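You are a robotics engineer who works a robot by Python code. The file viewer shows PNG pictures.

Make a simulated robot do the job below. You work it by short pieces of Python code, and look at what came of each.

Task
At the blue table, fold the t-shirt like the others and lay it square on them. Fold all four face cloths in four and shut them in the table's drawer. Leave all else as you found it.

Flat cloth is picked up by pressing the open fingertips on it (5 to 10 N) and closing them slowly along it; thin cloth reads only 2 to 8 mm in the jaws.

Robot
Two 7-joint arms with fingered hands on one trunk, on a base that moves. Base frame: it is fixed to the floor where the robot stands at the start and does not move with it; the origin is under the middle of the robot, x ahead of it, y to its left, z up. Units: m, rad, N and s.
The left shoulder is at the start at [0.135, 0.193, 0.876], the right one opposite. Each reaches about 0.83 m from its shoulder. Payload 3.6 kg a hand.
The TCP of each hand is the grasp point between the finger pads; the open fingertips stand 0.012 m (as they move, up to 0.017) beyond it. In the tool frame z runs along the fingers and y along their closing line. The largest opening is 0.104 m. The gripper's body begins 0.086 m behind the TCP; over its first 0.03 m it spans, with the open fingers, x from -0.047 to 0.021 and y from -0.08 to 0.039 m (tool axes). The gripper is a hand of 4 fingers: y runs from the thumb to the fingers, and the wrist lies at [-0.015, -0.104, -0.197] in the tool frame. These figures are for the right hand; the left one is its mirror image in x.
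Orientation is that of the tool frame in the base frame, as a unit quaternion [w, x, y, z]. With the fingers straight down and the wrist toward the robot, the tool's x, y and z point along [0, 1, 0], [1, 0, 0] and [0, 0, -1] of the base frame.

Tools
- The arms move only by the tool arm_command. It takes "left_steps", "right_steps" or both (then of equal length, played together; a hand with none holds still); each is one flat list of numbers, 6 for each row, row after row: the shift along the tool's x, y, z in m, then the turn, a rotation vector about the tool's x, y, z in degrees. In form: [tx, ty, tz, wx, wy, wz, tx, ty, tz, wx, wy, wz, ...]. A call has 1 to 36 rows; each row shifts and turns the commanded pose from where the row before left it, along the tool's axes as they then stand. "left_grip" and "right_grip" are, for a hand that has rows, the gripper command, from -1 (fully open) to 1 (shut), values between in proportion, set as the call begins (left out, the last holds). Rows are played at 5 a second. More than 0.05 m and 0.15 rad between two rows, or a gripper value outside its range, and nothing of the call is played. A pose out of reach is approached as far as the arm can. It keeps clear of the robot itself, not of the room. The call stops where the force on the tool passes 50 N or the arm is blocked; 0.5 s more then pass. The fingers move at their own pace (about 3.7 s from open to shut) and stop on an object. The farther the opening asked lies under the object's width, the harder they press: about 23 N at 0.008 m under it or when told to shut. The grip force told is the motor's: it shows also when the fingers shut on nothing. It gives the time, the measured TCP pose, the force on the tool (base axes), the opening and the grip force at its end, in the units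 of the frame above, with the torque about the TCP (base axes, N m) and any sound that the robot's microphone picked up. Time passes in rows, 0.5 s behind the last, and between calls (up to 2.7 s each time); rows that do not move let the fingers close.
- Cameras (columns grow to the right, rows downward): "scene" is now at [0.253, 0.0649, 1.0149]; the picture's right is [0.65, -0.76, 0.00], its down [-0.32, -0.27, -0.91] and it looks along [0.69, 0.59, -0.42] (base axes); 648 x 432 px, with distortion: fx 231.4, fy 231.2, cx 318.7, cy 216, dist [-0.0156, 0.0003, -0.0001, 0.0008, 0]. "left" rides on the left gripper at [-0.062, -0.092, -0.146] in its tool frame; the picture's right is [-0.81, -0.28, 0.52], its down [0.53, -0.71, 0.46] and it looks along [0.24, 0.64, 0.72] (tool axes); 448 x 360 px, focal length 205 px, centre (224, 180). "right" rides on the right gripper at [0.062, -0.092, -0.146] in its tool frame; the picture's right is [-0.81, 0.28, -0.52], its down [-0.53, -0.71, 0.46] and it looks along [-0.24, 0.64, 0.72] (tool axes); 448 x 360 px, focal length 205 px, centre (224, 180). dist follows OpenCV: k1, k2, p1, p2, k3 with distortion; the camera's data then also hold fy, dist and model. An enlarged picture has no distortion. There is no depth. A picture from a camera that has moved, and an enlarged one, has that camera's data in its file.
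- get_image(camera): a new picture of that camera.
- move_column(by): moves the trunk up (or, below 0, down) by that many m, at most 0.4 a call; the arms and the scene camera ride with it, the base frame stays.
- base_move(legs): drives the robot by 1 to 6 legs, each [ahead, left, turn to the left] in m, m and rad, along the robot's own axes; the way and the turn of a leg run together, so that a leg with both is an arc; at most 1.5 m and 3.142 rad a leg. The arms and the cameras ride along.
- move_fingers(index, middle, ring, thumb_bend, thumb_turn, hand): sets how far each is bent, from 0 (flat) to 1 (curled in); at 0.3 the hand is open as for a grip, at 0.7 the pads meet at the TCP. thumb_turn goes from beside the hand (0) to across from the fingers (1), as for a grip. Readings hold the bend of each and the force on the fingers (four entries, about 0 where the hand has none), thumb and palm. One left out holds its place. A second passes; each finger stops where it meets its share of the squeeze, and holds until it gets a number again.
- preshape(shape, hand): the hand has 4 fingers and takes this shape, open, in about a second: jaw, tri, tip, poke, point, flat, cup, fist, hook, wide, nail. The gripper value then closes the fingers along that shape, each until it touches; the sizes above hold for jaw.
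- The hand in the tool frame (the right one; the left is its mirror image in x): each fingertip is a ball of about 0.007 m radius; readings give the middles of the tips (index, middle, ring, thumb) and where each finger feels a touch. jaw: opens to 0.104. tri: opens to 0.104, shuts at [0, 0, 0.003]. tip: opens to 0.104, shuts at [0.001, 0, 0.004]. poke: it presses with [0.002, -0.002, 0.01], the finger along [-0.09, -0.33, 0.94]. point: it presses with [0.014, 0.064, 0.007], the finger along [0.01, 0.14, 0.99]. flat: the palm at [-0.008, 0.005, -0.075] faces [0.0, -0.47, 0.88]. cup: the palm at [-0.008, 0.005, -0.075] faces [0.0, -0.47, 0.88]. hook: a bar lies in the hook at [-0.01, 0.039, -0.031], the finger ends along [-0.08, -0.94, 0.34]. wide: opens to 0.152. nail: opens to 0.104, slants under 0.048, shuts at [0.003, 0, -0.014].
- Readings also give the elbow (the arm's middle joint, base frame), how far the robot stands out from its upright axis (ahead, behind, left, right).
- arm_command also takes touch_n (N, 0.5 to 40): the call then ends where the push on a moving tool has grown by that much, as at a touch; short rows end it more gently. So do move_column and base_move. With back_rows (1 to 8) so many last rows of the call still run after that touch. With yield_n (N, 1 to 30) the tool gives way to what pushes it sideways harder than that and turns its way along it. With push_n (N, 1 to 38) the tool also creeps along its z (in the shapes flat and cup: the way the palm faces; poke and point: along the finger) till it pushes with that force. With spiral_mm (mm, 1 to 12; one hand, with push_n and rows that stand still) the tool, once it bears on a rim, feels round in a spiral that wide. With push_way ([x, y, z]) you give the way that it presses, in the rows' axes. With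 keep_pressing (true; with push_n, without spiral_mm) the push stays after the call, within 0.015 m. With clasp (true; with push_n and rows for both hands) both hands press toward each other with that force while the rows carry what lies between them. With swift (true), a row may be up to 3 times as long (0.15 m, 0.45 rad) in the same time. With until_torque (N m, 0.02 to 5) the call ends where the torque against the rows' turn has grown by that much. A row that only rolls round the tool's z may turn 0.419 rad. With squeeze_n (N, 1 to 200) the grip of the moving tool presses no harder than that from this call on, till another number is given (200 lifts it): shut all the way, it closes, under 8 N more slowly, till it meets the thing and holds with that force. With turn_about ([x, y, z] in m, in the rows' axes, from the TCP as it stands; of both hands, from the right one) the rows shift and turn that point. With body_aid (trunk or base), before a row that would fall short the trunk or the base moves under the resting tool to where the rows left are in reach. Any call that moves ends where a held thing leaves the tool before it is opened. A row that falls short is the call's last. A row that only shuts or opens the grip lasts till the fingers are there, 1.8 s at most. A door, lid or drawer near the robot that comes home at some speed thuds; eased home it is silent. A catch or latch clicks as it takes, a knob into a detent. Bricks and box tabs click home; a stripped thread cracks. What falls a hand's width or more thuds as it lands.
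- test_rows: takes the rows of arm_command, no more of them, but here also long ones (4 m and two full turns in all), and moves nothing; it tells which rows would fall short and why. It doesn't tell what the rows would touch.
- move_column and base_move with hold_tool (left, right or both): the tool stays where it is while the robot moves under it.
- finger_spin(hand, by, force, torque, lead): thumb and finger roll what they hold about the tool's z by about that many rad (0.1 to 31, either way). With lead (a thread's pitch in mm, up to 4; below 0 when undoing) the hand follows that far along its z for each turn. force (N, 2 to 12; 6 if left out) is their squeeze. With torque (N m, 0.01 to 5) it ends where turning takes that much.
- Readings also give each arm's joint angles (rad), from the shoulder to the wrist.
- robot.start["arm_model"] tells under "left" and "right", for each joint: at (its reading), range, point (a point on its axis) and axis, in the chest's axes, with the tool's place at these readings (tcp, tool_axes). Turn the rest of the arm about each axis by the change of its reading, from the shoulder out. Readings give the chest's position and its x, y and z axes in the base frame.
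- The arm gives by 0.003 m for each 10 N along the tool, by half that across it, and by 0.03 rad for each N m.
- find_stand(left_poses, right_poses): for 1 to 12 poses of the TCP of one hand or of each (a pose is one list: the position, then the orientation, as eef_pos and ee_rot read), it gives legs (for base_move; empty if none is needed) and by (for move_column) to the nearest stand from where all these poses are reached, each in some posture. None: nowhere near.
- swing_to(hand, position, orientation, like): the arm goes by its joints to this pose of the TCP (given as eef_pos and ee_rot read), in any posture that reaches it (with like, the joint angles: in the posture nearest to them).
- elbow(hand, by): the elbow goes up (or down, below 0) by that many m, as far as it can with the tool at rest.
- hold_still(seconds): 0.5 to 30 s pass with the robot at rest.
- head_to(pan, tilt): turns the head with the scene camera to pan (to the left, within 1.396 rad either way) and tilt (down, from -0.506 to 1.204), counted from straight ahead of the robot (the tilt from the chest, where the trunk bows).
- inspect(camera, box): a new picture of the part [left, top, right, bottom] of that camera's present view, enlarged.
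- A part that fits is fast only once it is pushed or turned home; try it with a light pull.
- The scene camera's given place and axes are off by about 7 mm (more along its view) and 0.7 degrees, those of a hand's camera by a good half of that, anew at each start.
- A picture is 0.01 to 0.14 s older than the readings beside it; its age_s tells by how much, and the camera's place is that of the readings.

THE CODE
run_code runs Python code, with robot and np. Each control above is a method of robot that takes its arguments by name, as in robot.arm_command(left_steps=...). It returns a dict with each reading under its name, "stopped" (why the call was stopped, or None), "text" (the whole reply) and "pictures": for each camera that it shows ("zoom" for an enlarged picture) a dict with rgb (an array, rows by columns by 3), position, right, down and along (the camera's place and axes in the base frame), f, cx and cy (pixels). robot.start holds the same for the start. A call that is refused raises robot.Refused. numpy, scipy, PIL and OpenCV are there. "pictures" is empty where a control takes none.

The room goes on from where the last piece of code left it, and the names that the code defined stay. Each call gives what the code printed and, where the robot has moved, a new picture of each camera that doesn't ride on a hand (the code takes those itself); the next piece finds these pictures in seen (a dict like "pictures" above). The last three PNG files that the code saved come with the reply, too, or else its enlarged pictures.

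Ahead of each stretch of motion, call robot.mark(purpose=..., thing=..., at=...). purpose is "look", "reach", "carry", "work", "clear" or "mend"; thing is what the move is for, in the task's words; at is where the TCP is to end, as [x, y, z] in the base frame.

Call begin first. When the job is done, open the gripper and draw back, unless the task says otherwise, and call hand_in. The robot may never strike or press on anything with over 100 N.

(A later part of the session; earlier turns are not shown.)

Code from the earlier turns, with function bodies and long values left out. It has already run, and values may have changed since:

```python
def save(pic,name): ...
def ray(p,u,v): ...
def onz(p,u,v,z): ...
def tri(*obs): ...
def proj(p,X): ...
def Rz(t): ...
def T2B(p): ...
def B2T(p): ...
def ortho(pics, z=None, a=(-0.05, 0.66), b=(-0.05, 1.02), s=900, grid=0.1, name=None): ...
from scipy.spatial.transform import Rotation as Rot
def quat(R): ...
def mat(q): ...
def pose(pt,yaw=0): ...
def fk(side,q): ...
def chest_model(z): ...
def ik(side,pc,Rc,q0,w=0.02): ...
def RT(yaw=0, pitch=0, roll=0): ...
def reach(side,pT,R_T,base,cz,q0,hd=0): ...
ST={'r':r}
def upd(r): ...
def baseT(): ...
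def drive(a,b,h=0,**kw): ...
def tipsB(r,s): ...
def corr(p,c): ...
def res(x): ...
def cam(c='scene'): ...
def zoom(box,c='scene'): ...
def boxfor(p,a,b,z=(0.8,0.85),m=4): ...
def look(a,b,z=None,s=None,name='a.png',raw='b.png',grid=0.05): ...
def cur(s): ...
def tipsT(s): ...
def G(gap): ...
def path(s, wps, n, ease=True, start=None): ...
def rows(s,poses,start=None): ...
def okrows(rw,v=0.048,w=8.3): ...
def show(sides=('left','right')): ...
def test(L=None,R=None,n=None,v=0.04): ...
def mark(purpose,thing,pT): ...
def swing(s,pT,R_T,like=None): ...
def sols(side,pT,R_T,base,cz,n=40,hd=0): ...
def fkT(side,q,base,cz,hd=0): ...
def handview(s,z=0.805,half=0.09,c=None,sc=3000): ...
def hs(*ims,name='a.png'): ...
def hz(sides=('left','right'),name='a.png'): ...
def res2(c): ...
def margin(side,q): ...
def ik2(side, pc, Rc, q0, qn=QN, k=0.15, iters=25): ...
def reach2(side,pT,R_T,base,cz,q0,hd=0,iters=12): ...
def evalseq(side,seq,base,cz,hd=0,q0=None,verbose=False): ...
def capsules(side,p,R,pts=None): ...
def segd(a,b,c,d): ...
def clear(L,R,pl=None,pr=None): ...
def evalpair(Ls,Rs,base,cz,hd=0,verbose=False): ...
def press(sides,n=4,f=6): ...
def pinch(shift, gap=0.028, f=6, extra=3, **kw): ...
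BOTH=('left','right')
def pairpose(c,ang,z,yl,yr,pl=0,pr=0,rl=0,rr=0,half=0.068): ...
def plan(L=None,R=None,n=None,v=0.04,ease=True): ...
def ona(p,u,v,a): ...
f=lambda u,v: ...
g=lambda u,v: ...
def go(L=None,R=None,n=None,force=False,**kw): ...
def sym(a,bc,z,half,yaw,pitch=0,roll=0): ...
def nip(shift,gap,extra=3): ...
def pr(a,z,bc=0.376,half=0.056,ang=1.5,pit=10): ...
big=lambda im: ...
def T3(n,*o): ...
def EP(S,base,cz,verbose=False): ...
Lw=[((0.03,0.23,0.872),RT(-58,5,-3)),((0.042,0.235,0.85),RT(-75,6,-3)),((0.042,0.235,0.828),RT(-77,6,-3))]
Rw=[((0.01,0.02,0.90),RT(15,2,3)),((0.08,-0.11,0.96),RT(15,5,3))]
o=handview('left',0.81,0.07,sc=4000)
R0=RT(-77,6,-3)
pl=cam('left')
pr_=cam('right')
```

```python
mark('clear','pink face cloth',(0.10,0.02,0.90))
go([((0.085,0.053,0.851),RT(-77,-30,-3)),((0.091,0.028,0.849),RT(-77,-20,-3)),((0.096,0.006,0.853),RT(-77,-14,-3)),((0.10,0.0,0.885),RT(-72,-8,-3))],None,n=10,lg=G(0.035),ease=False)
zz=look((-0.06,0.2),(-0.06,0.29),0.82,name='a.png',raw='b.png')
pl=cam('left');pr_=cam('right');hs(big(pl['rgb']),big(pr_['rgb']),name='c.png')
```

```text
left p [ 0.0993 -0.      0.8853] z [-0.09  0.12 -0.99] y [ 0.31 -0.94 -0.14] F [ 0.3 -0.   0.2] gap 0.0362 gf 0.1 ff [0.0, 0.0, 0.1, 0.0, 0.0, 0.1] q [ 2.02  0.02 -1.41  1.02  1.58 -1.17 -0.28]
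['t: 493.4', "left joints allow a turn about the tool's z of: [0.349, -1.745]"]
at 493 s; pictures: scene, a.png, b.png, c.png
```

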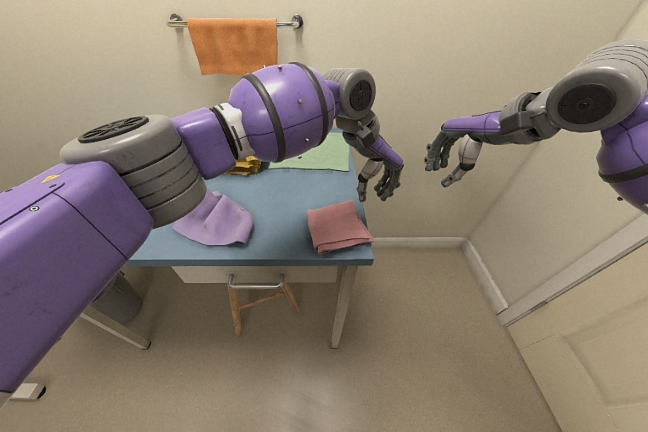

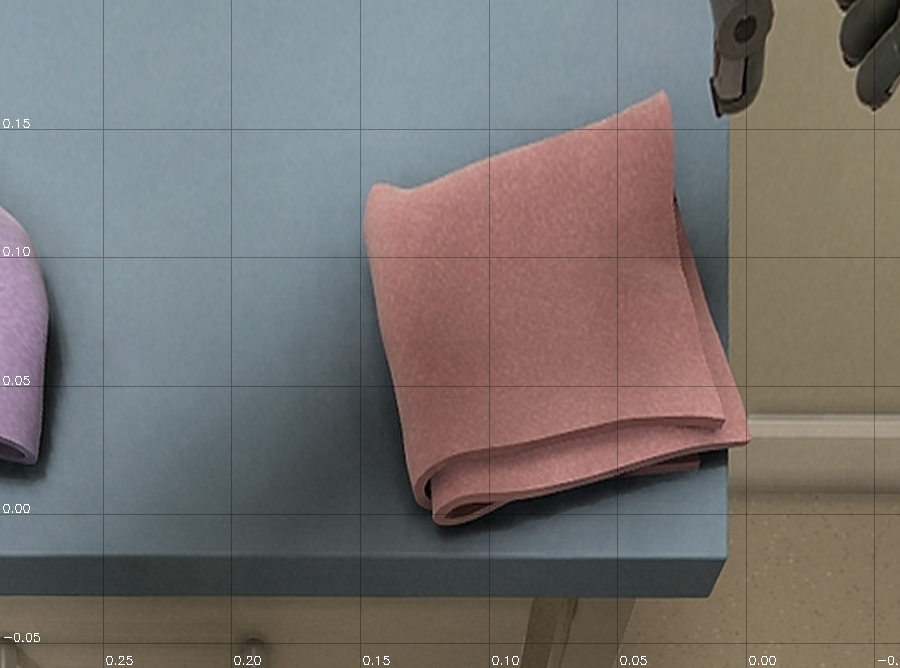

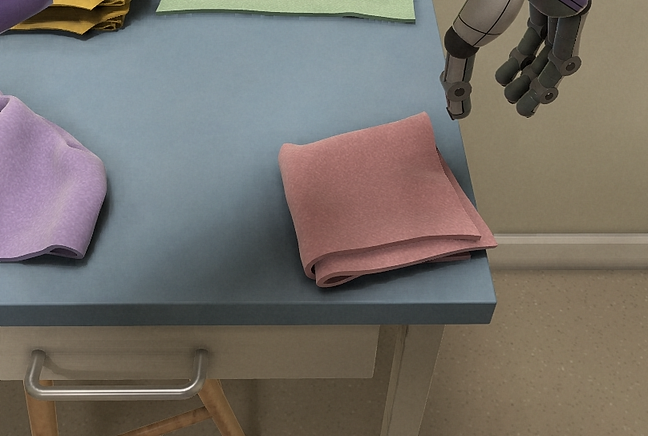

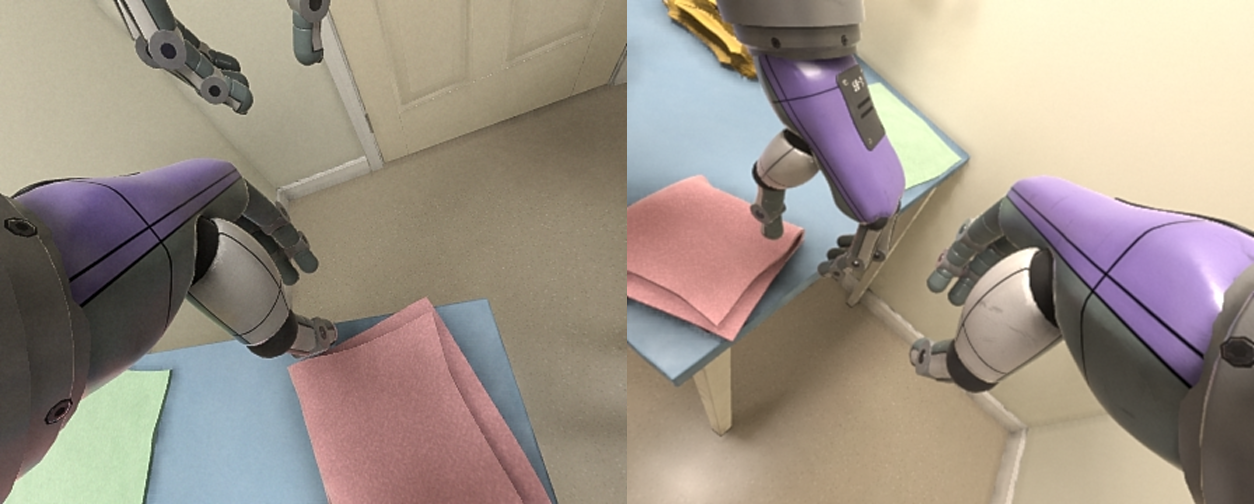

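```python
mark('reach','green face cloth',(0.352,0.144,0.822))
drive(-0.372,0.137)
Lw=[((0.27,0.15,0.915),RT(-42,3,-3)),((0.345,0.222,0.875),RT(-20,6,-3)),((0.357,0.222,0.823),RT(-18,6,-3))]
Rw=[((0.24,-0.06,0.94),RT(14,5,3)),((0.333,0.055,0.88),RT(12,6,3)),((0.346,0.064,0.823),RT(12,6,3))]
Lw=[w+(t,) for w,t in zip(Lw,(0.45,0.8,1))];Rw=[w+(t,) for w,t in zip(Rw,(0.4,0.8,1))]
test(Lw,Rw,n=15)
go(Lw,Rw,n=15,lg=G(0.03),rg=G(0.03))
hs(handview('left',0.803,0.07),handview('right',0.803,0.07),name='a.png')
```

```text
base [-0.3722  0.1401 -0.0036]
every row is in reach
left fingertips at the last pose, as now bent (base frame): [[1.023, 0.535, 0.823], [1.021, 0.552, 0.822], [1.02, 0.568, 0.825], [0.973, 0.537, 0.818]]
right fingertips at the last pose, as now bent (base frame): [[1.063, 0.407, 0.822], [1.073, 0.393, 0.821], [1.084, 0.38, 0.825], [1.03, 0.376, 0.818]]
left p [0.3569 0.2218 0.823 ] z [ 0.08 -0.08 -0.99] y [ 0.94 -0.31  0.1 ] F [0.2 0.2 0.3] gap 0.0291 gf 0.1 ff [0.0, 0.0, 0.1, 0.0, 0.1, 0.1] q [ 1.88  0.41 -1.42  1.05  1.1  -0.78  0.43]
right p [0.3452 0.0633 0.8243] z [ 0.09  0.07 -0.99] y [0.97 0.21 0.1 ] F [-0.2  0.5  0.1] gap 0.031 gf 0.1 ff [0.0, 0.0, 0.0, 0.1, 0.1, 0.1] q [ 1.69  0.36 -1.06  1.16  0.75 -1.    0.52]
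['t: 499.2', "left joints allow a turn about the tool's z of: [0.698, -1.396]", "right joints allow a turn about the tool's z of: [1.222, -0.873]"]
at 499 s; pictures: scene, a.png
```

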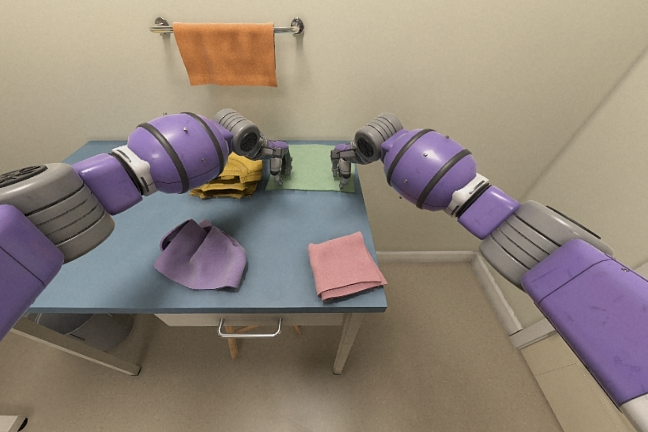

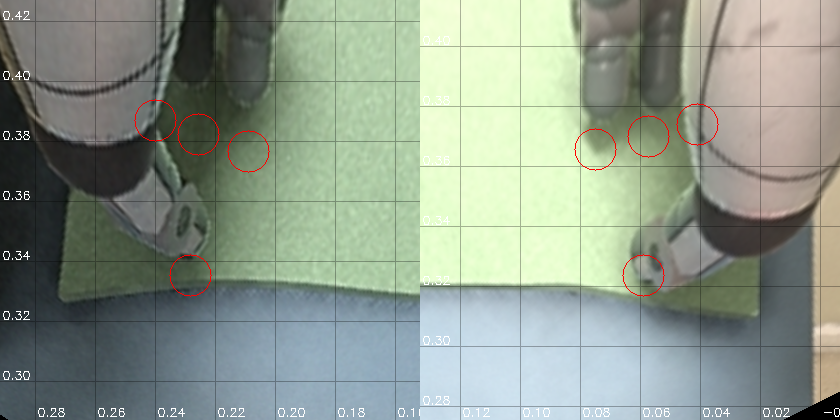

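```python
press(BOTH,6,7)
pinch({'left':1,'right':1},gap=0.03,f=7)
pL,pR=cur('left')[0],cur('right')[0];half=np.linalg.norm((pL-pR)[:2])/2;print(half,(pL+pR)/2)
def pg(a,z,bc=0.142,ang=0,pit=0,yaw=15,h=None):
    h=h or half;da=h*np.sin(np.radians(ang))
    return ((a-da,bc+h,z),RT(-yaw+ang,pit,-3)),((a+da,bc-h,z),RT(yaw+ang,pit,3))
def goS(S,n,**k): return go([s[0] for s in S],[s[1] for s in S],n=n,**k)
mark('work','green face cloth',(0.26,0.14,0.84))
goS([pg(0.345,0.84,ang=-3,pit=4),pg(0.25,0.88,ang=-1,pit=0,bc=0.143),pg(0.165,0.90,ang=0,pit=-5,bc=0.143)],n=11)
zz=look((0.1,0.5),(-0.05,0.35),0.803,name='a.png',raw='b.png');hz(name='c.png')
```

```text
left p [0.3575 0.2207 0.8155] z [ 0.08 -0.08 -0.99] y [ 0.94 -0.31  0.1 ] F [-0.6  0.7  6.8] gap 0.0314 gf 0.0 ff [0.1, 0.0, 0.0, 0.1, 0.0, 0.1] q [ 1.87  0.4  -1.42  1.02  1.1  -0.76  0.42]
right p [0.3451 0.0643 0.8161] z [ 0.09  0.07 -0.99] y [0.97 0.21 0.1 ] F [-1.3 -0.1  7. ] gap 0.031 gf 0.0 ff [0.0, 0.1, 0.1, 0.0, 0.0, 0.0] q [ 1.68  0.35 -1.06  1.13  0.74 -0.98  0.52]
['t: 500.9', "left joints allow a turn about the tool's z of: [0.524, -1.222]", "right joints allow a turn about the tool's z of: [1.222, -0.873]"]
left p [0.3722 0.2152 0.8155] z [ 0.08 -0.08 -0.99] y [ 0.94 -0.31  0.11] F [1.  0.6 6.2] gap 0.0 gf 23.2 ff [0.0, 0.0, 0.1, 0.0, 0.0, 0.0] q [ 1.87  0.33 -1.4   0.9   1.15 -0.74  0.34]
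right p [0.3606 0.0688 0.8161] z [ 0.09  0.07 -0.99] y [0.97 0.21 0.11] F [-1.2  0.6  5.7] gap 0.0 gf 22.6 ff [0.1, 0.0, 0.0, 0.0, 0.1, 0.0] q [ 1.7   0.3  -1.05  1.02  0.76 -0.94  0.46]
['t: 503.2', "left joints allow a turn about the tool's z of: [0.349, -1.047]", "right joints allow a turn about the tool's z of: [1.047, -0.698]"]
0.0734298304505737 [0.3664 0.142  0.8158]
left p [0.1657 0.2165 0.896 ] z [-0.1  -0.03 -0.99] y [ 0.96 -0.26 -0.09] F [0.7 0.  0. ] gap 0.0 gf 23.3 ff [0.0, 0.0, 0.0, 0.0, 0.0, 0.0] q [ 1.98  0.74 -1.4   1.95  1.06 -1.31  0.99]
right p [0.1648 0.0687 0.8956] z [-0.1   0.03 -0.99] y [ 0.96  0.25 -0.09] F [-0.4  0.8 -0.2] gap 0.0 gf 22.9 ff [0.0, 0.1, 0.0, 0.1, 0.0, 0.0] q [ 1.66  0.61 -1.    1.94  0.9  -1.56  0.84]
['t: 506.0', "left joints allow a turn about the tool's z of: [3.142, -2.618]", "right joints allow a turn about the tool's z of: [2.793, -2.618]"]
at 506 s; pictures: scene, a.png, b.png, c.png
```

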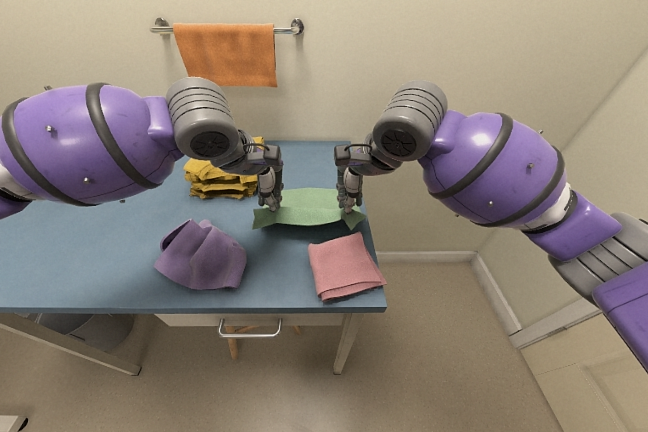

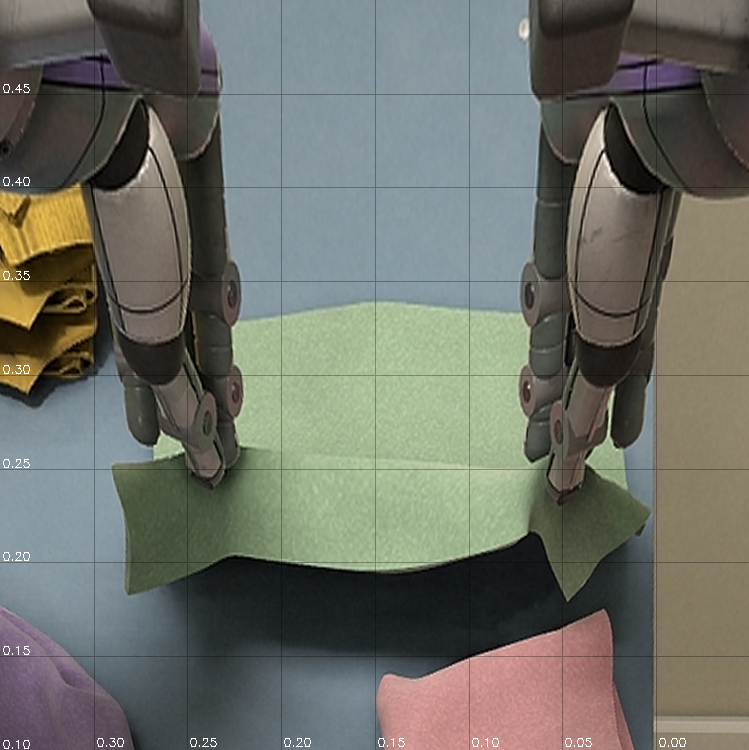

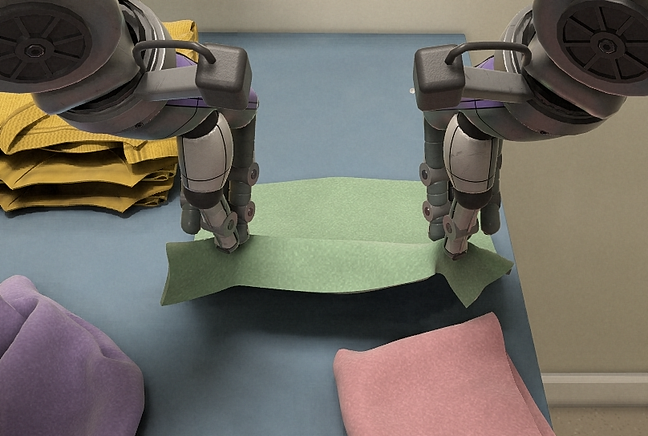

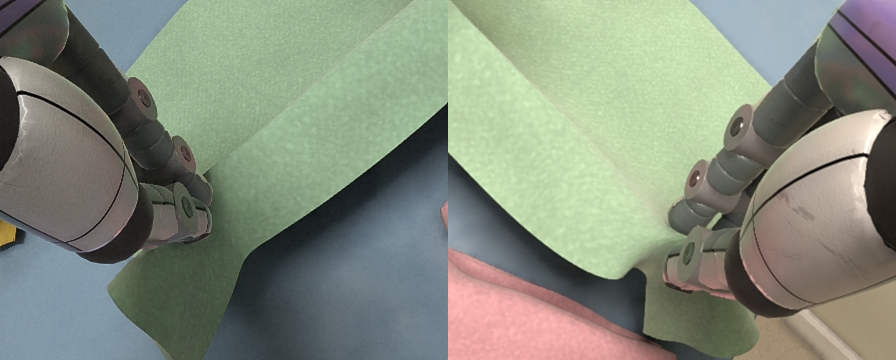

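```python
goS([pg(0.14,0.896,pit=-5,bc=0.1425)],n=2,quiet=True)
goS([pg(0.19,0.892,pit=-13,bc=0.1425),pg(0.235,0.872,pit=-23,bc=0.1425),pg(0.262,0.840,pit=-30,bc=0.1425)],n=10)
zz=look((0.1,0.5),(-0.05,0.35),0.803,name='a.png',raw='b.png');hz(name='c.png')
```

```text
Traceback (most recent call last):
  File "code151", line 2, in <module>
    goS([pg(0.19,0.892,pit=-13,bc=0.1425),pg(0.235,0.872,pit=-23,bc=0.1425),pg(0.262,0.840,pit=-30,bc=0.1425)],n=10)
    ~~~^^^^^^^^^^^^^^^^^^^^^^^^^^^^^^^^^^^^^^^^^^^^^^^^^^^^^^^^^^^^^^^^^^^^^^^^^^^^^^^^^^^^^^^^^^^^^^^^^^^^^^^^^^^^^
  File "code150", line 7, in goS
    def goS(S,n,**k): return go([s[0] for s in S],[s[1] for s in S],n=n,**k)
                             ~~^^^^^^^^^^^^^^^^^^^^^^^^^^^^^^^^^^^^^^^^^^^^^
  File "code66", line 12, in go
    if c<0.012 and not force: raise Exception('hands too close: %.3f'%c)
                              ^^^^^^^^^^^^^^^^^^^^^^^^^^^^^^^^^^^^^^^^^^
Exception: hands too close: -0.012
at 507 s; pictures: scene
```

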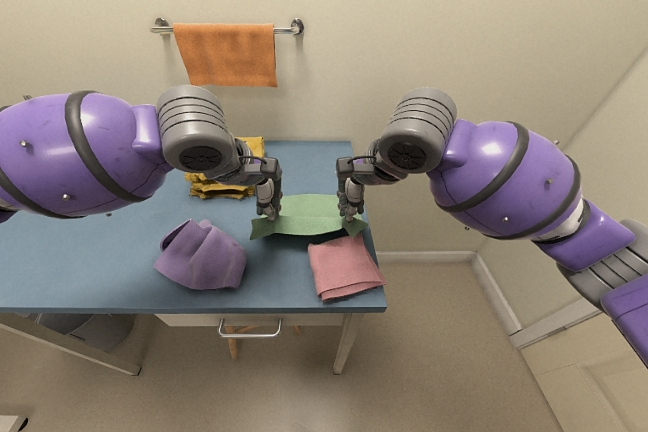

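```python
def Ry(deg): return Rot.from_rotvec([0,np.radians(deg),0]).as_matrix()
# pitch about the table's b axis; pit>0: fingers point away from the robot
def pg(a,z,bc=0.142,ang=0,pit=0,yaw=15,h=None,roll=3,p0=0):
    h=h or half;da=h*np.sin(np.radians(ang));A=Rz(np.radians(ang))@Ry(-pit)
    return ((a-da,bc+h,z),A@RT(-yaw,p0,-roll)),((a+da,bc-h,z),A@RT(yaw,p0,roll))
print(pg(0.26,0.84,pit=-30)[0][1][:,2],RT(-15,-30,-3)[:,2])
S=[pg(0.19,0.892,pit=-13,bc=0.1425),pg(0.235,0.872,pit=-23,bc=0.1425),pg(0.262,0.840,pit=-30,bc=0.1425)]
print(EP(S,tuple(baseT()[:2]),1.116))
goS(S,n=10)
zz=look((0.1,0.5),(-0.05,0.35),0.803,name='a.png',raw='b.png');hz(name='c.png')
```

```text
[-0.511  -0.0506 -0.8581] [-0.4958  0.0787 -0.8648]
(0.49, 0.48, [0.034, 0.034, 0.034])
left p [0.2615 0.2167 0.8404] z [-0.51 -0.06 -0.86] y [ 0.84 -0.26 -0.48] F [0.4 0.  0.3] gap 0.0 gf 22.5 ff [0.1, 0.0, 0.0, 0.0, 0.0, 0.0] q [ 1.97  0.28 -1.37  0.83  1.47 -1.39  0.33]
right p [0.2608 0.0692 0.8402] z [-0.51  0.05 -0.86] y [ 0.84  0.26 -0.48] F [-0.2  0.4  0. ] gap 0.0 gf 22.6 ff [0.1, 0.0, 0.0, 0.0, 0.0, 0.1] q [ 1.84  0.2  -1.    0.8   1.14 -1.53  0.29]
['t: 509.8', "left joints allow a turn about the tool's z of: [0.524, -0.873]", "right joints allow a turn about the tool's z of: [0.873, -0.524]"]
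at 510 s; pictures: scene, a.png, b.png, c.png
```

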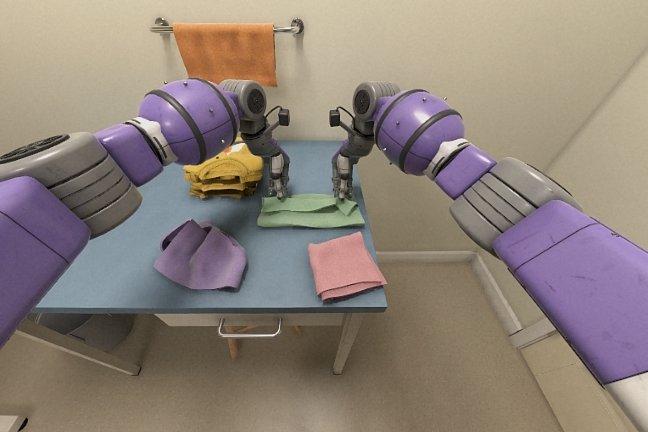

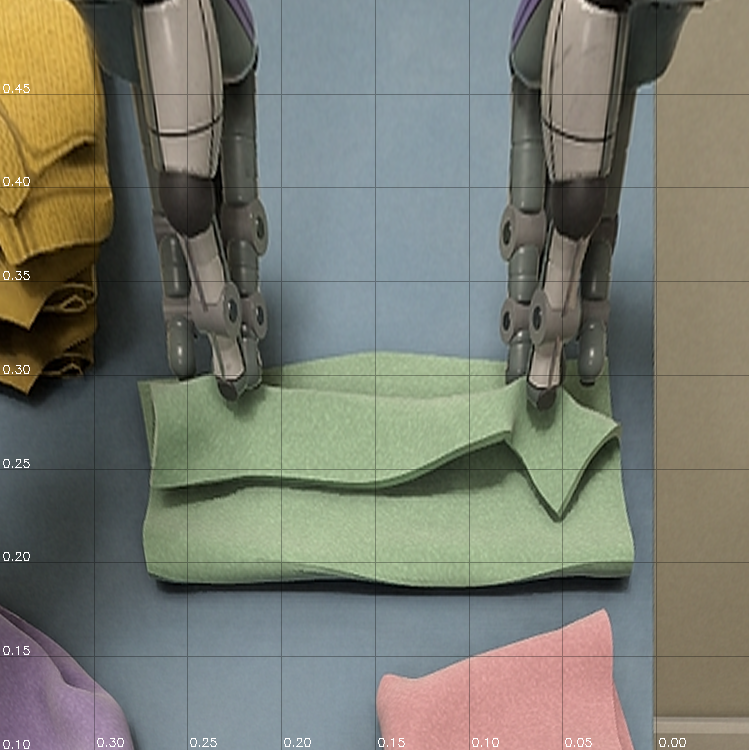

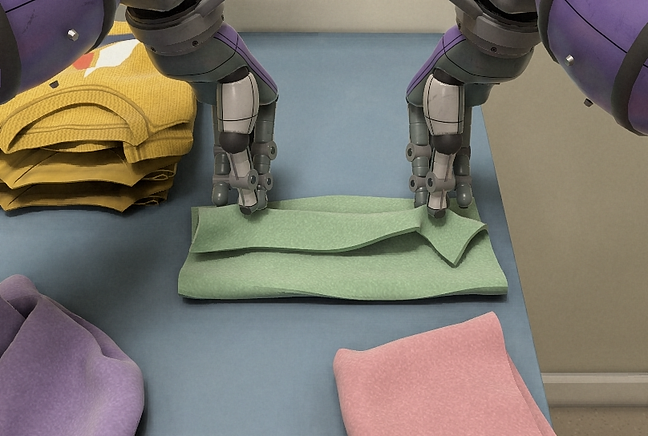

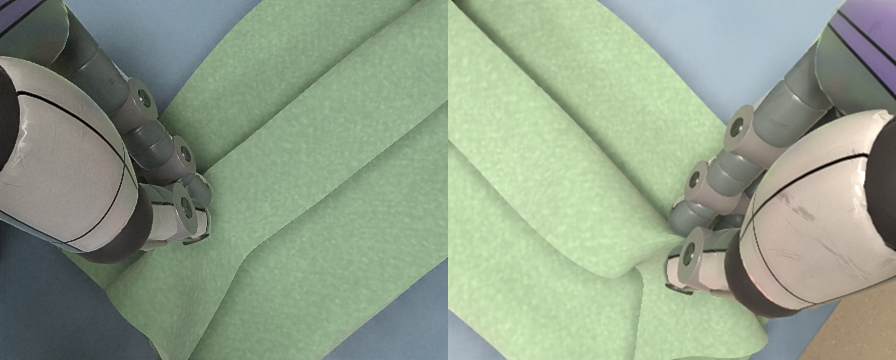

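```python
mark('clear','green face cloth',(0.32,0.1425,0.88))
goS([pg(0.275,0.840,pit=-24,bc=0.1425),pg(0.30,0.840,pit=-14,bc=0.1425),pg(0.322,0.846,pit=-8,bc=0.1425),pg(0.328,0.885,pit=-3,bc=0.1425)],n=10,lg=G(0.03),rg=G(0.03),ease=False)
zz=look((0.1,0.4),(-0.05,0.35),0.81,name='a.png',raw='b.png')
```

```text
left p [0.3284 0.216  0.8851] z [-0.07 -0.04 -1.  ] y [ 0.96 -0.26 -0.05] F [0.4 0.  0.1] gap 0.0302 gf 0.0 ff [0.0, 0.0, 0.0, 0.0, 0.0, 0.0] q [ 2.01  0.41 -1.4   1.12  1.2  -1.07  0.51]
right p [0.3283 0.0689 0.8847] z [-0.07  0.05 -1.  ] y [ 0.96  0.26 -0.05] F [-0.6  0.5 -0.5] gap 0.0302 gf 0.1 ff [0.1, 0.0, 0.0, 0.0, 0.1, 0.0] q [ 1.83  0.32 -1.02  1.1   0.93 -1.24  0.4 ]
['t: 512.6', "left joints allow a turn about the tool's z of: [0.698, -1.222]", "right joints allow a turn about the tool's z of: [1.222, -0.698]"]
at 513 s; pictures: scene, a.png, b.png
```

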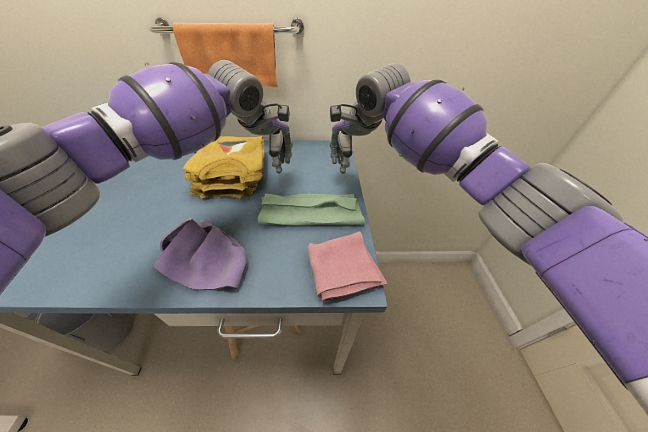

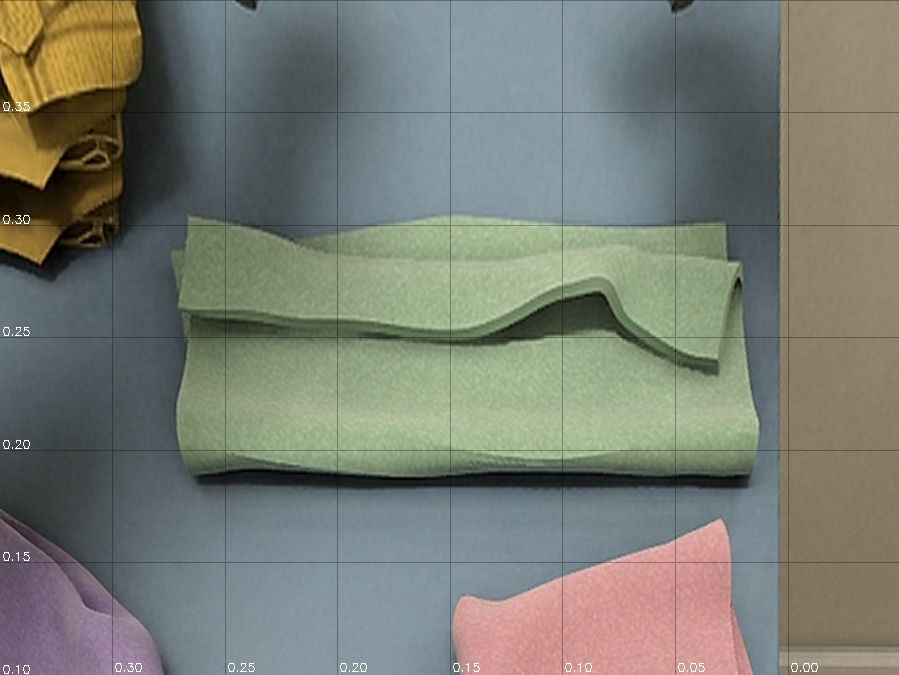

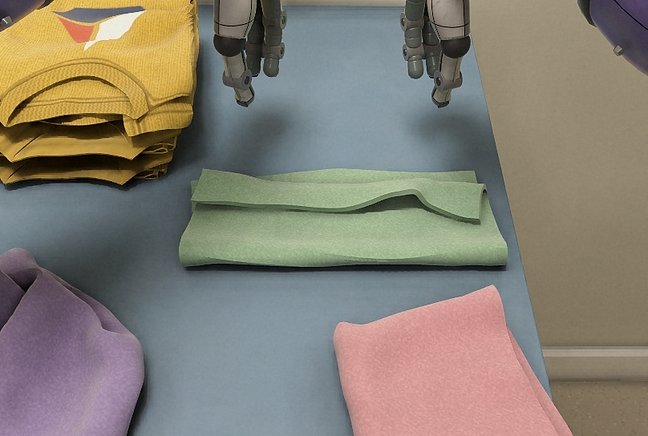

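```python
p=cam();zs=zoom([250,180,375,240]);save(zs,'b.png')
pl=cam('left');pr_=cam('right');hs(big(pl['rgb']),big(pr_['rgb']),name='c.png')
zl=zoom([230,230,448,360],'left');zr=zoom([0,230,218,360],'right')
hs(big(zl['rgb']),big(zr['rgb']),name='a.png')
```

```text
at 513 s; pictures: b.png, c.png, a.png
```

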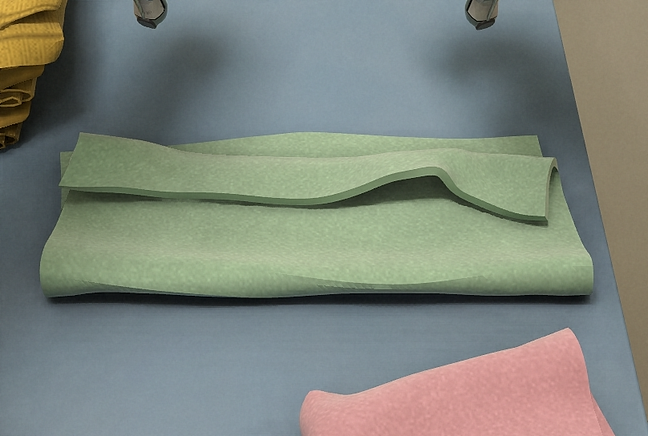

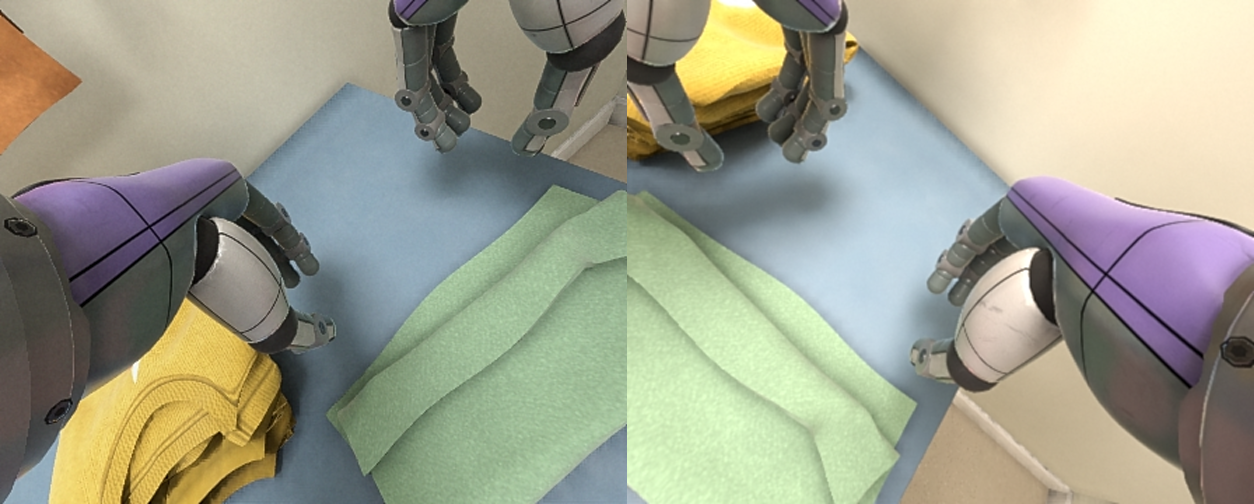

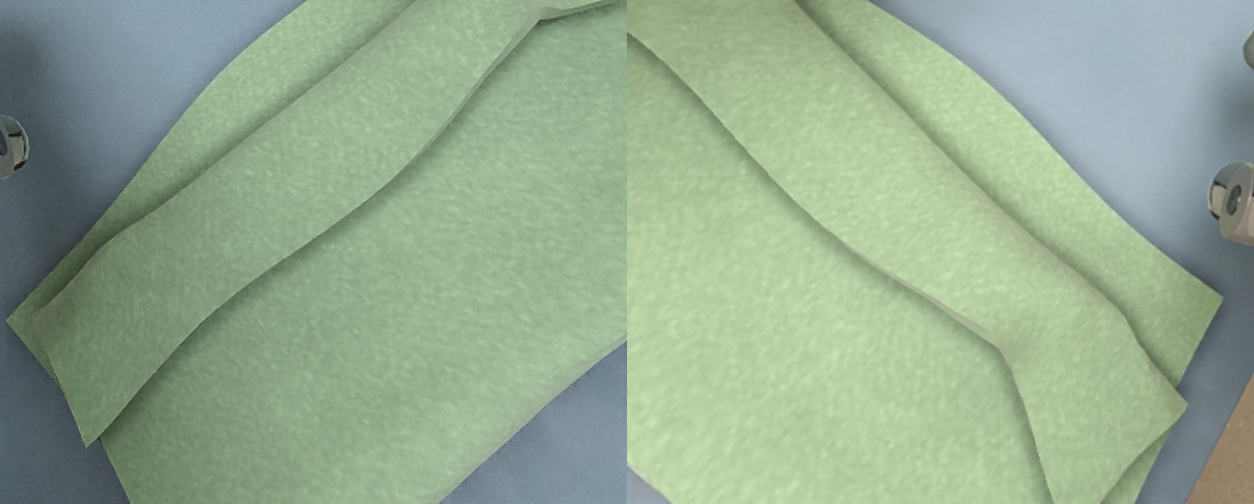

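```python
T3('flap L corner',(zs,60,184),(zl,*f(87,446)))
T3('curl L',(zs,80,133),(zl,*f(32,321)))
T3('bottom L',(zs,62,152),(zl,*f(7,319)))
T3('wrinkle',(zs,440,168),(zl,*f(540,14)),(zr,*g(1003,350)))
T3('curl R',(zs,555,158),(zr,*g(1187,404)))
T3('bottom R',(zs,537,136),(zr,*g(1222,298)))
```

```text
flap L corner [0.247 0.265 0.825] [0.0, 0.0]
curl L [0.283 0.26  0.827] [0.0004, 0.0004]
bottom L [0.295 0.275 0.804] [0.0002, 0.0002]
wrinkle [0.251 0.082 0.832] [0.0009, 0.0026, 0.0032]
curl R [0.269 0.024 0.822] [0.0, 0.0]
bottom R [0.303 0.027 0.807] [0.0002, 0.0002]
at 513 s; pictures: none, as the robot has not moved
```

```python
mark('mend','green face cloth',(0.35,0.09,0.85))
Rr=RT(12,15,3);off=Rr@np.array([0,-0.0375,0.003])
tp=lambda a,z:(np.array([a,0.082,z])-off,Rr)
Lw=[((0.30,0.228,0.905),RT(-45,2,-3)),((0.243,0.232,0.885),RT(-90,6,-3))]
Rw=[tp(0.245,0.868),tp(0.232,0.84),tp(0.233,0.822)]
go(Lw,Rw,n=12,rg=G(0.06))
print(tipsT('right').round(4))
go(None,[tp(0.256,0.8215),tp(0.28,0.829),tp(0.308,0.836),tp(0.32,0.87)],n=9)
zz=look((0.1,0.4),(-0.05,0.35),0.81,name='a.png',raw='b.png')
```

```text
left p [0.2429 0.2316 0.8845] z [-0.05 -0.11 -0.99] y [ 0.   -0.99  0.11] F [0.7 0.1 0. ] gap 0.0302 gf 0.0 ff [0.0, 0.1, 0.1, 0.0, 0.0, 0.0] q [ 1.87  0.46 -1.11  0.95  1.89 -1.43 -1.15]
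right p [0.2681 0.0897 0.8342] z [ 0.24  0.11 -0.96] y [0.95 0.2  0.26] F [-0.5  0.6 -0.5] gap 0.0591 gf 0.0 ff [0.0, 0.0, 0.0, 0.0, 0.1, 0.0] q [ 1.53  0.54 -1.1   1.7   0.44 -1.08  0.9 ]
['t: 516.0', "left joints allow a turn about the tool's z of: [0.349, -3.491]", "right joints allow a turn about the tool's z of: [2.443, -2.094]"]
[[0.3023 0.1028 0.84  ]
 [0.3053 0.0878 0.839 ]
 [0.3105 0.0706 0.8432]
 [0.2325 0.0825 0.8212]]
right p [0.3548 0.0899 0.8834] z [ 0.25  0.11 -0.96] y [0.94 0.21 0.26] F [-0.5  0.6  0.1] gap 0.0591 gf 0.0 ff [0.1, 0.0, 0.0, 0.0, 0.0, 0.1] q [ 1.73  0.38 -1.08  1.29  0.64 -0.97  0.67]
['t: 518.2', "right joints allow a turn about the tool's z of: [1.396, -1.047]"]
at 518 s; pictures: scene, a.png, b.png
```

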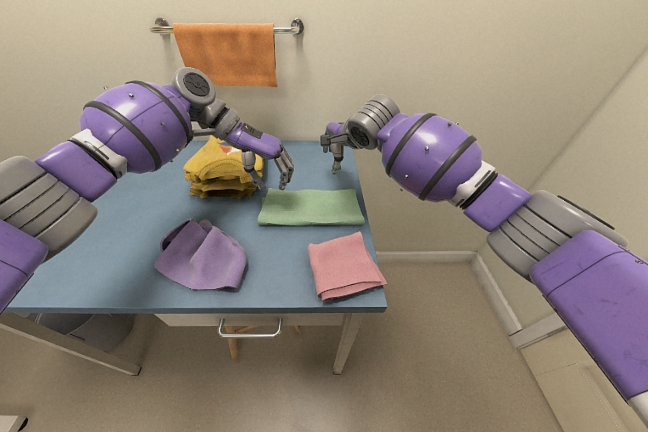

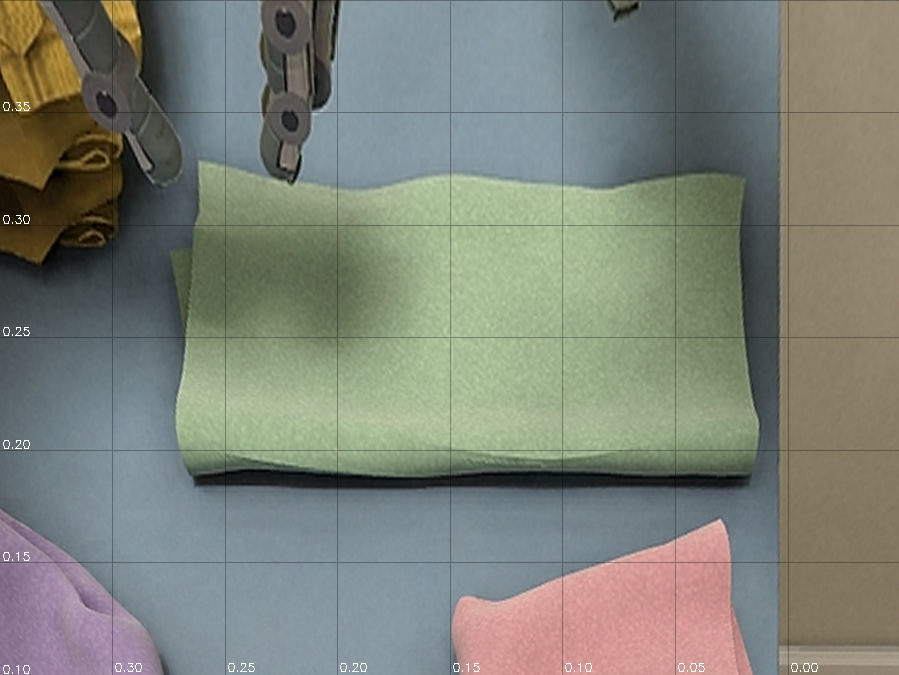

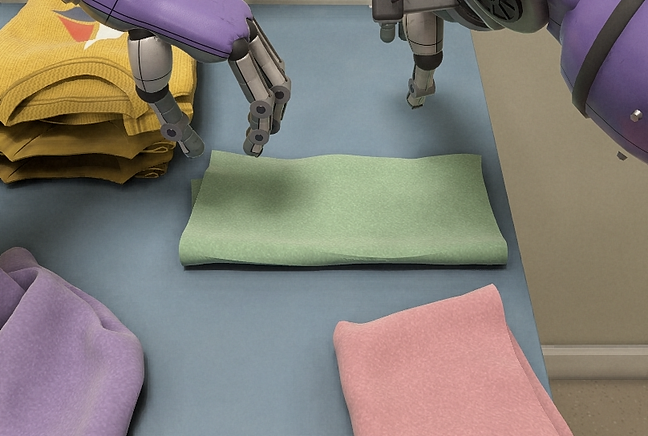

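```python
mark('reach','green face cloth',(0.245,0.239,0.82))
drive(-0.285,0.137,hold_tool='left')
show()
R0=RT(-90,6,-3)
seq=[((0.245,0.239,0.82),R0),((0.245,0.145,0.895),RT(-90,-16,-3)),((0.245,0.072,0.853),RT(-90,-38,-3)),((0.245,0.01,0.855),RT(-90,-14,-3))]
print(evalseq('left',[(np.array(p),R) for p,R in seq],tuple(baseT()[:2]),1.116,q0=ST['r']['left_joint angles'],verbose=True)[0])
Rw=[((0.40,0.02,0.925),RT(14,10,3)),((0.30,-0.12,0.97),RT(15,5,3))]
go([((0.245,0.238,0.85),R0),((0.245,0.238,0.826),R0)],Rw,n=9,rg=G(0.03))
o=handview('left',0.81,0.07,sc=4000);save({'rgb':o},'a.png')
```

```text
base [-0.2854  0.1364 -0.0066]
left p [0.2434 0.2315 0.8842] z [-0.05 -0.11 -0.99] y [ 0.   -0.99  0.11] F [0.5 0.2 0.1] gap 0.0302 gf 0.0 ff [0.0, 0.0, 0.0, 0.1, 0.0, 0.0] q [ 1.76  0.74 -1.12  1.52  1.89 -1.29 -0.89]
right p [0.4411 0.0857 0.8829] z [ 0.25  0.11 -0.96] y [0.94 0.2  0.26] F [-0.2  0.6 -0.2] gap 0.0591 gf 0.0 ff [0.0, 0.1, 0.0, 0.0, 0.0, 0.0] q [ 1.73  0.38 -1.08  1.29  0.64 -0.97  0.67]
['t: 520.5']
   left [0.24 0.24 0.82] m 0.86 [ 1.71  0.76 -1.29  1.47  1.95 -1.14 -1.03] el [0.03 0.52 1.02] wr [0.27 0.36 1.  ]
   left [0.24 0.14 0.9 ] m 0.60 [ 1.99  0.39 -1.38  1.43  1.67 -1.41 -0.53] el [0.1  0.42 1.08] wr [0.27 0.19 1.11]
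   left [0.24 0.07 0.85] m 0.31 [ 1.98 -0.09 -1.48  0.98  1.44 -1.62 -0.48] el [0.1  0.27 1.07] wr [0.27 0.03 1.07]
   left [0.24 0.01 0.86] m 0.41 [ 1.92  0.01 -1.38  1.1   1.55 -1.32 -0.5 ] el [0.11 0.3  1.05] wr [0.27 0.06 1.07]
0.30847019307855494
left p [0.245  0.238  0.8256] z [-0.05 -0.11 -0.99] y [ 0.   -0.99  0.11] F [ 0.5 -0.   0.1] gap 0.0302 gf 0.0 ff [0.1, 0.0, 0.0, 0.1, 0.0, 0.0] q [ 1.66  0.73 -1.13  1.47  1.86 -1.23 -1.  ]
right p [ 0.2991 -0.1205  0.9702] z [ 0.07  0.07 -0.99] y [0.96 0.26 0.09] F [-0.4  0.7 -0.1] gap 0.0287 gf 0.0 ff [0.0, 0.0, 0.1, 0.0, 0.0, 0.0] q [ 1.73  1.06 -0.87  1.81  1.22 -1.24  0.4 ]
['t: 522.9', "left joints allow a turn about the tool's z of: [2.094, -3.665]", "right joints allow a turn about the tool's z of: [3.142, -1.92]"]
at 523 s; pictures: scene, a.png
```

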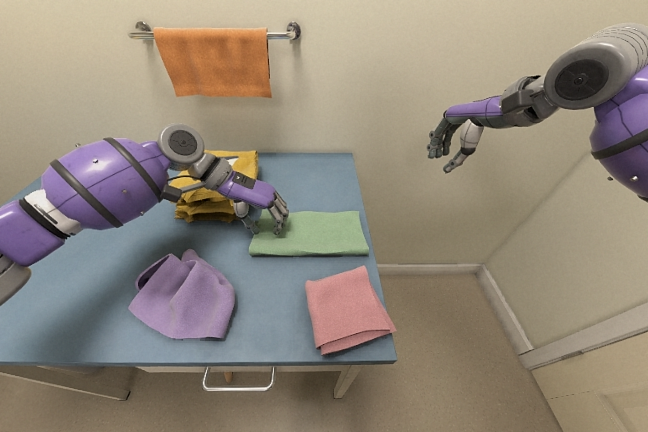

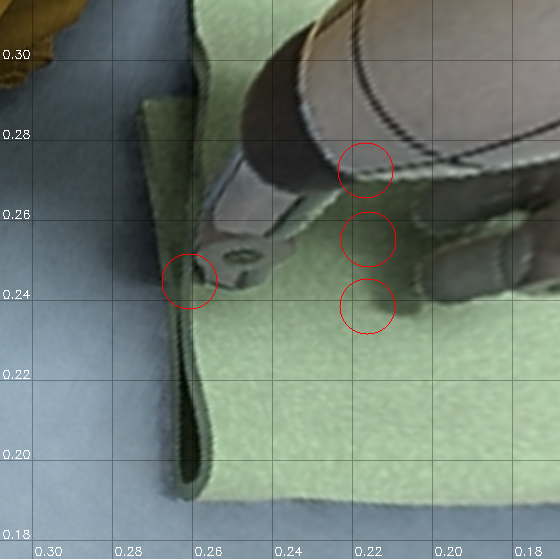

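```python
go([((0.245,0.235,0.822),R0)],None,n=1,quiet=True)
press(['left'],6,8)
pinch({'left':1},gap=0.03,f=8)
mark('work','green face cloth',(0.245,0.072,0.853))
go([((0.245,0.212,0.85),RT(-90,2,-3)),((0.245,0.184,0.882),RT(-90,-5,-3)),((0.245,0.145,0.896),RT(-90,-16,-3))],None,n=7)
zz=look((0.1,0.4),(-0.05,0.35),0.81,name='a.png',raw='b.png');hz(name='c.png')
```

```text
left p [0.2446 0.2341 0.8181] z [-0.05 -0.1  -0.99] y [ 0.   -0.99  0.1 ] F [0.6 1.6 8. ] gap 0.0306 gf 0.1 ff [0.1, 0.0, 0.1, 0.0, 0.0, 0.0] q [ 1.64  0.72 -1.13  1.46  1.84 -1.22 -1.  ]
['t: 524.9', "left joints allow a turn about the tool's z of: [2.094, -3.665]"]
left p [0.2444 0.2188 0.8181] z [-0.05 -0.11 -0.99] y [ 0.   -0.99  0.11] F [-0.1  0.7  7.1] gap 0.0 gf 23.3 ff [0.0, 0.0, 0.0, 0.0, 0.0, 0.0] q [ 1.65  0.69 -1.14  1.47  1.82 -1.2  -0.97]
['t: 527.2', "left joints allow a turn about the tool's z of: [2.094, -3.491]"]
left p [0.2447 0.1449 0.8924] z [-0.06  0.27 -0.96] y [ 0.   -0.96 -0.27] F [0.6 0.3 0. ] gap 0.0 gf 22.8 ff [0.0, 0.1, 0.1, 0.1, 0.0, 0.0] q [ 1.98  0.38 -1.31  1.41  1.62 -1.46 -0.53]
['t: 528.9', "left joints allow a turn about the tool's z of: [1.047, -3.142]"]
at 530 s; pictures: scene, a.png, b.png, c.png
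```

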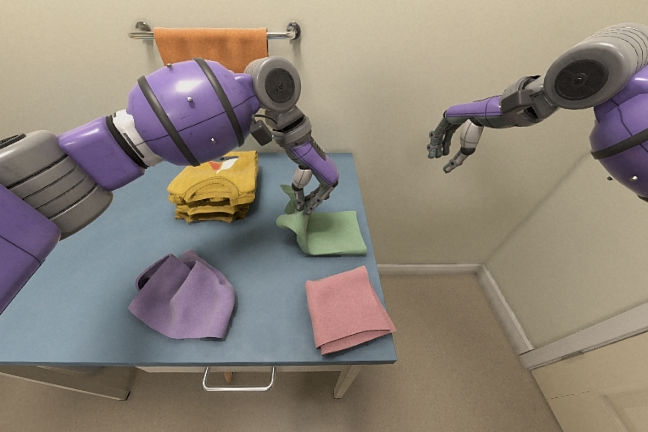

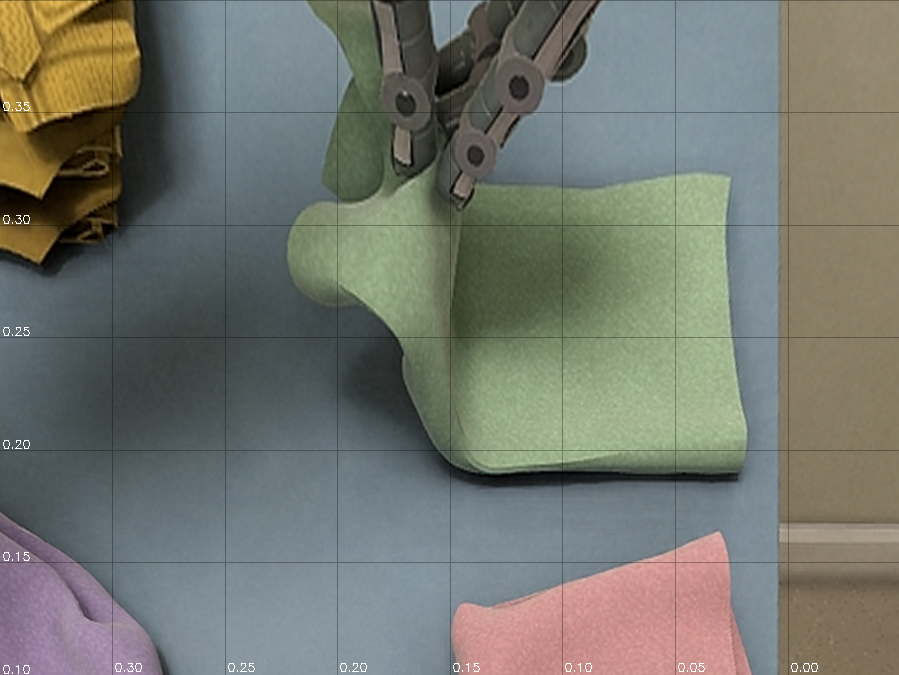

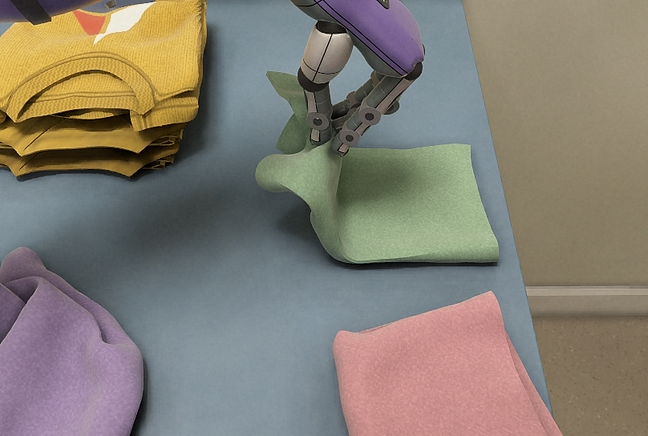

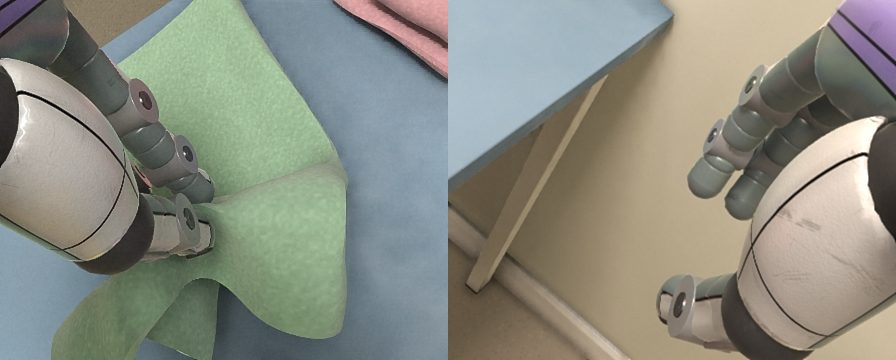

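```python
Wl=[((0.245,0.105,0.886),RT(-90,-30,-3)),((0.245,0.076,0.856),RT(-90,-44,-3))]
test(Wl,None,n=7)
go(Wl,None,n=7)
zz=look((0.1,0.4),(-0.05,0.35),0.81,name='a.png',raw='b.png');hz(name='c.png')
```

```text
every row is in reach
left fingertips at the last pose, as now bent (base frame): [[0.945, 0.36, 0.852], [0.963, 0.369, 0.853], [0.977, 0.373, 0.856], [0.948, 0.372, 0.862]]
left p [0.245  0.0766 0.8564] z [-0.05  0.69 -0.72] y [-0.01 -0.72 -0.69] F [0.6 0.1 0.3] gap 0.0 gf 22.7 ff [0.0, 0.0, 0.0, 0.1, 0.1, 0.1] q [ 2.05 -0.17 -1.55  0.86  1.46 -1.67 -0.52]
['t: 531.4', "left joints allow a turn about the tool's z of: [0.349, -1.92]"]
at 532 s; pictures: scene, a.png, b.png, c.png
```

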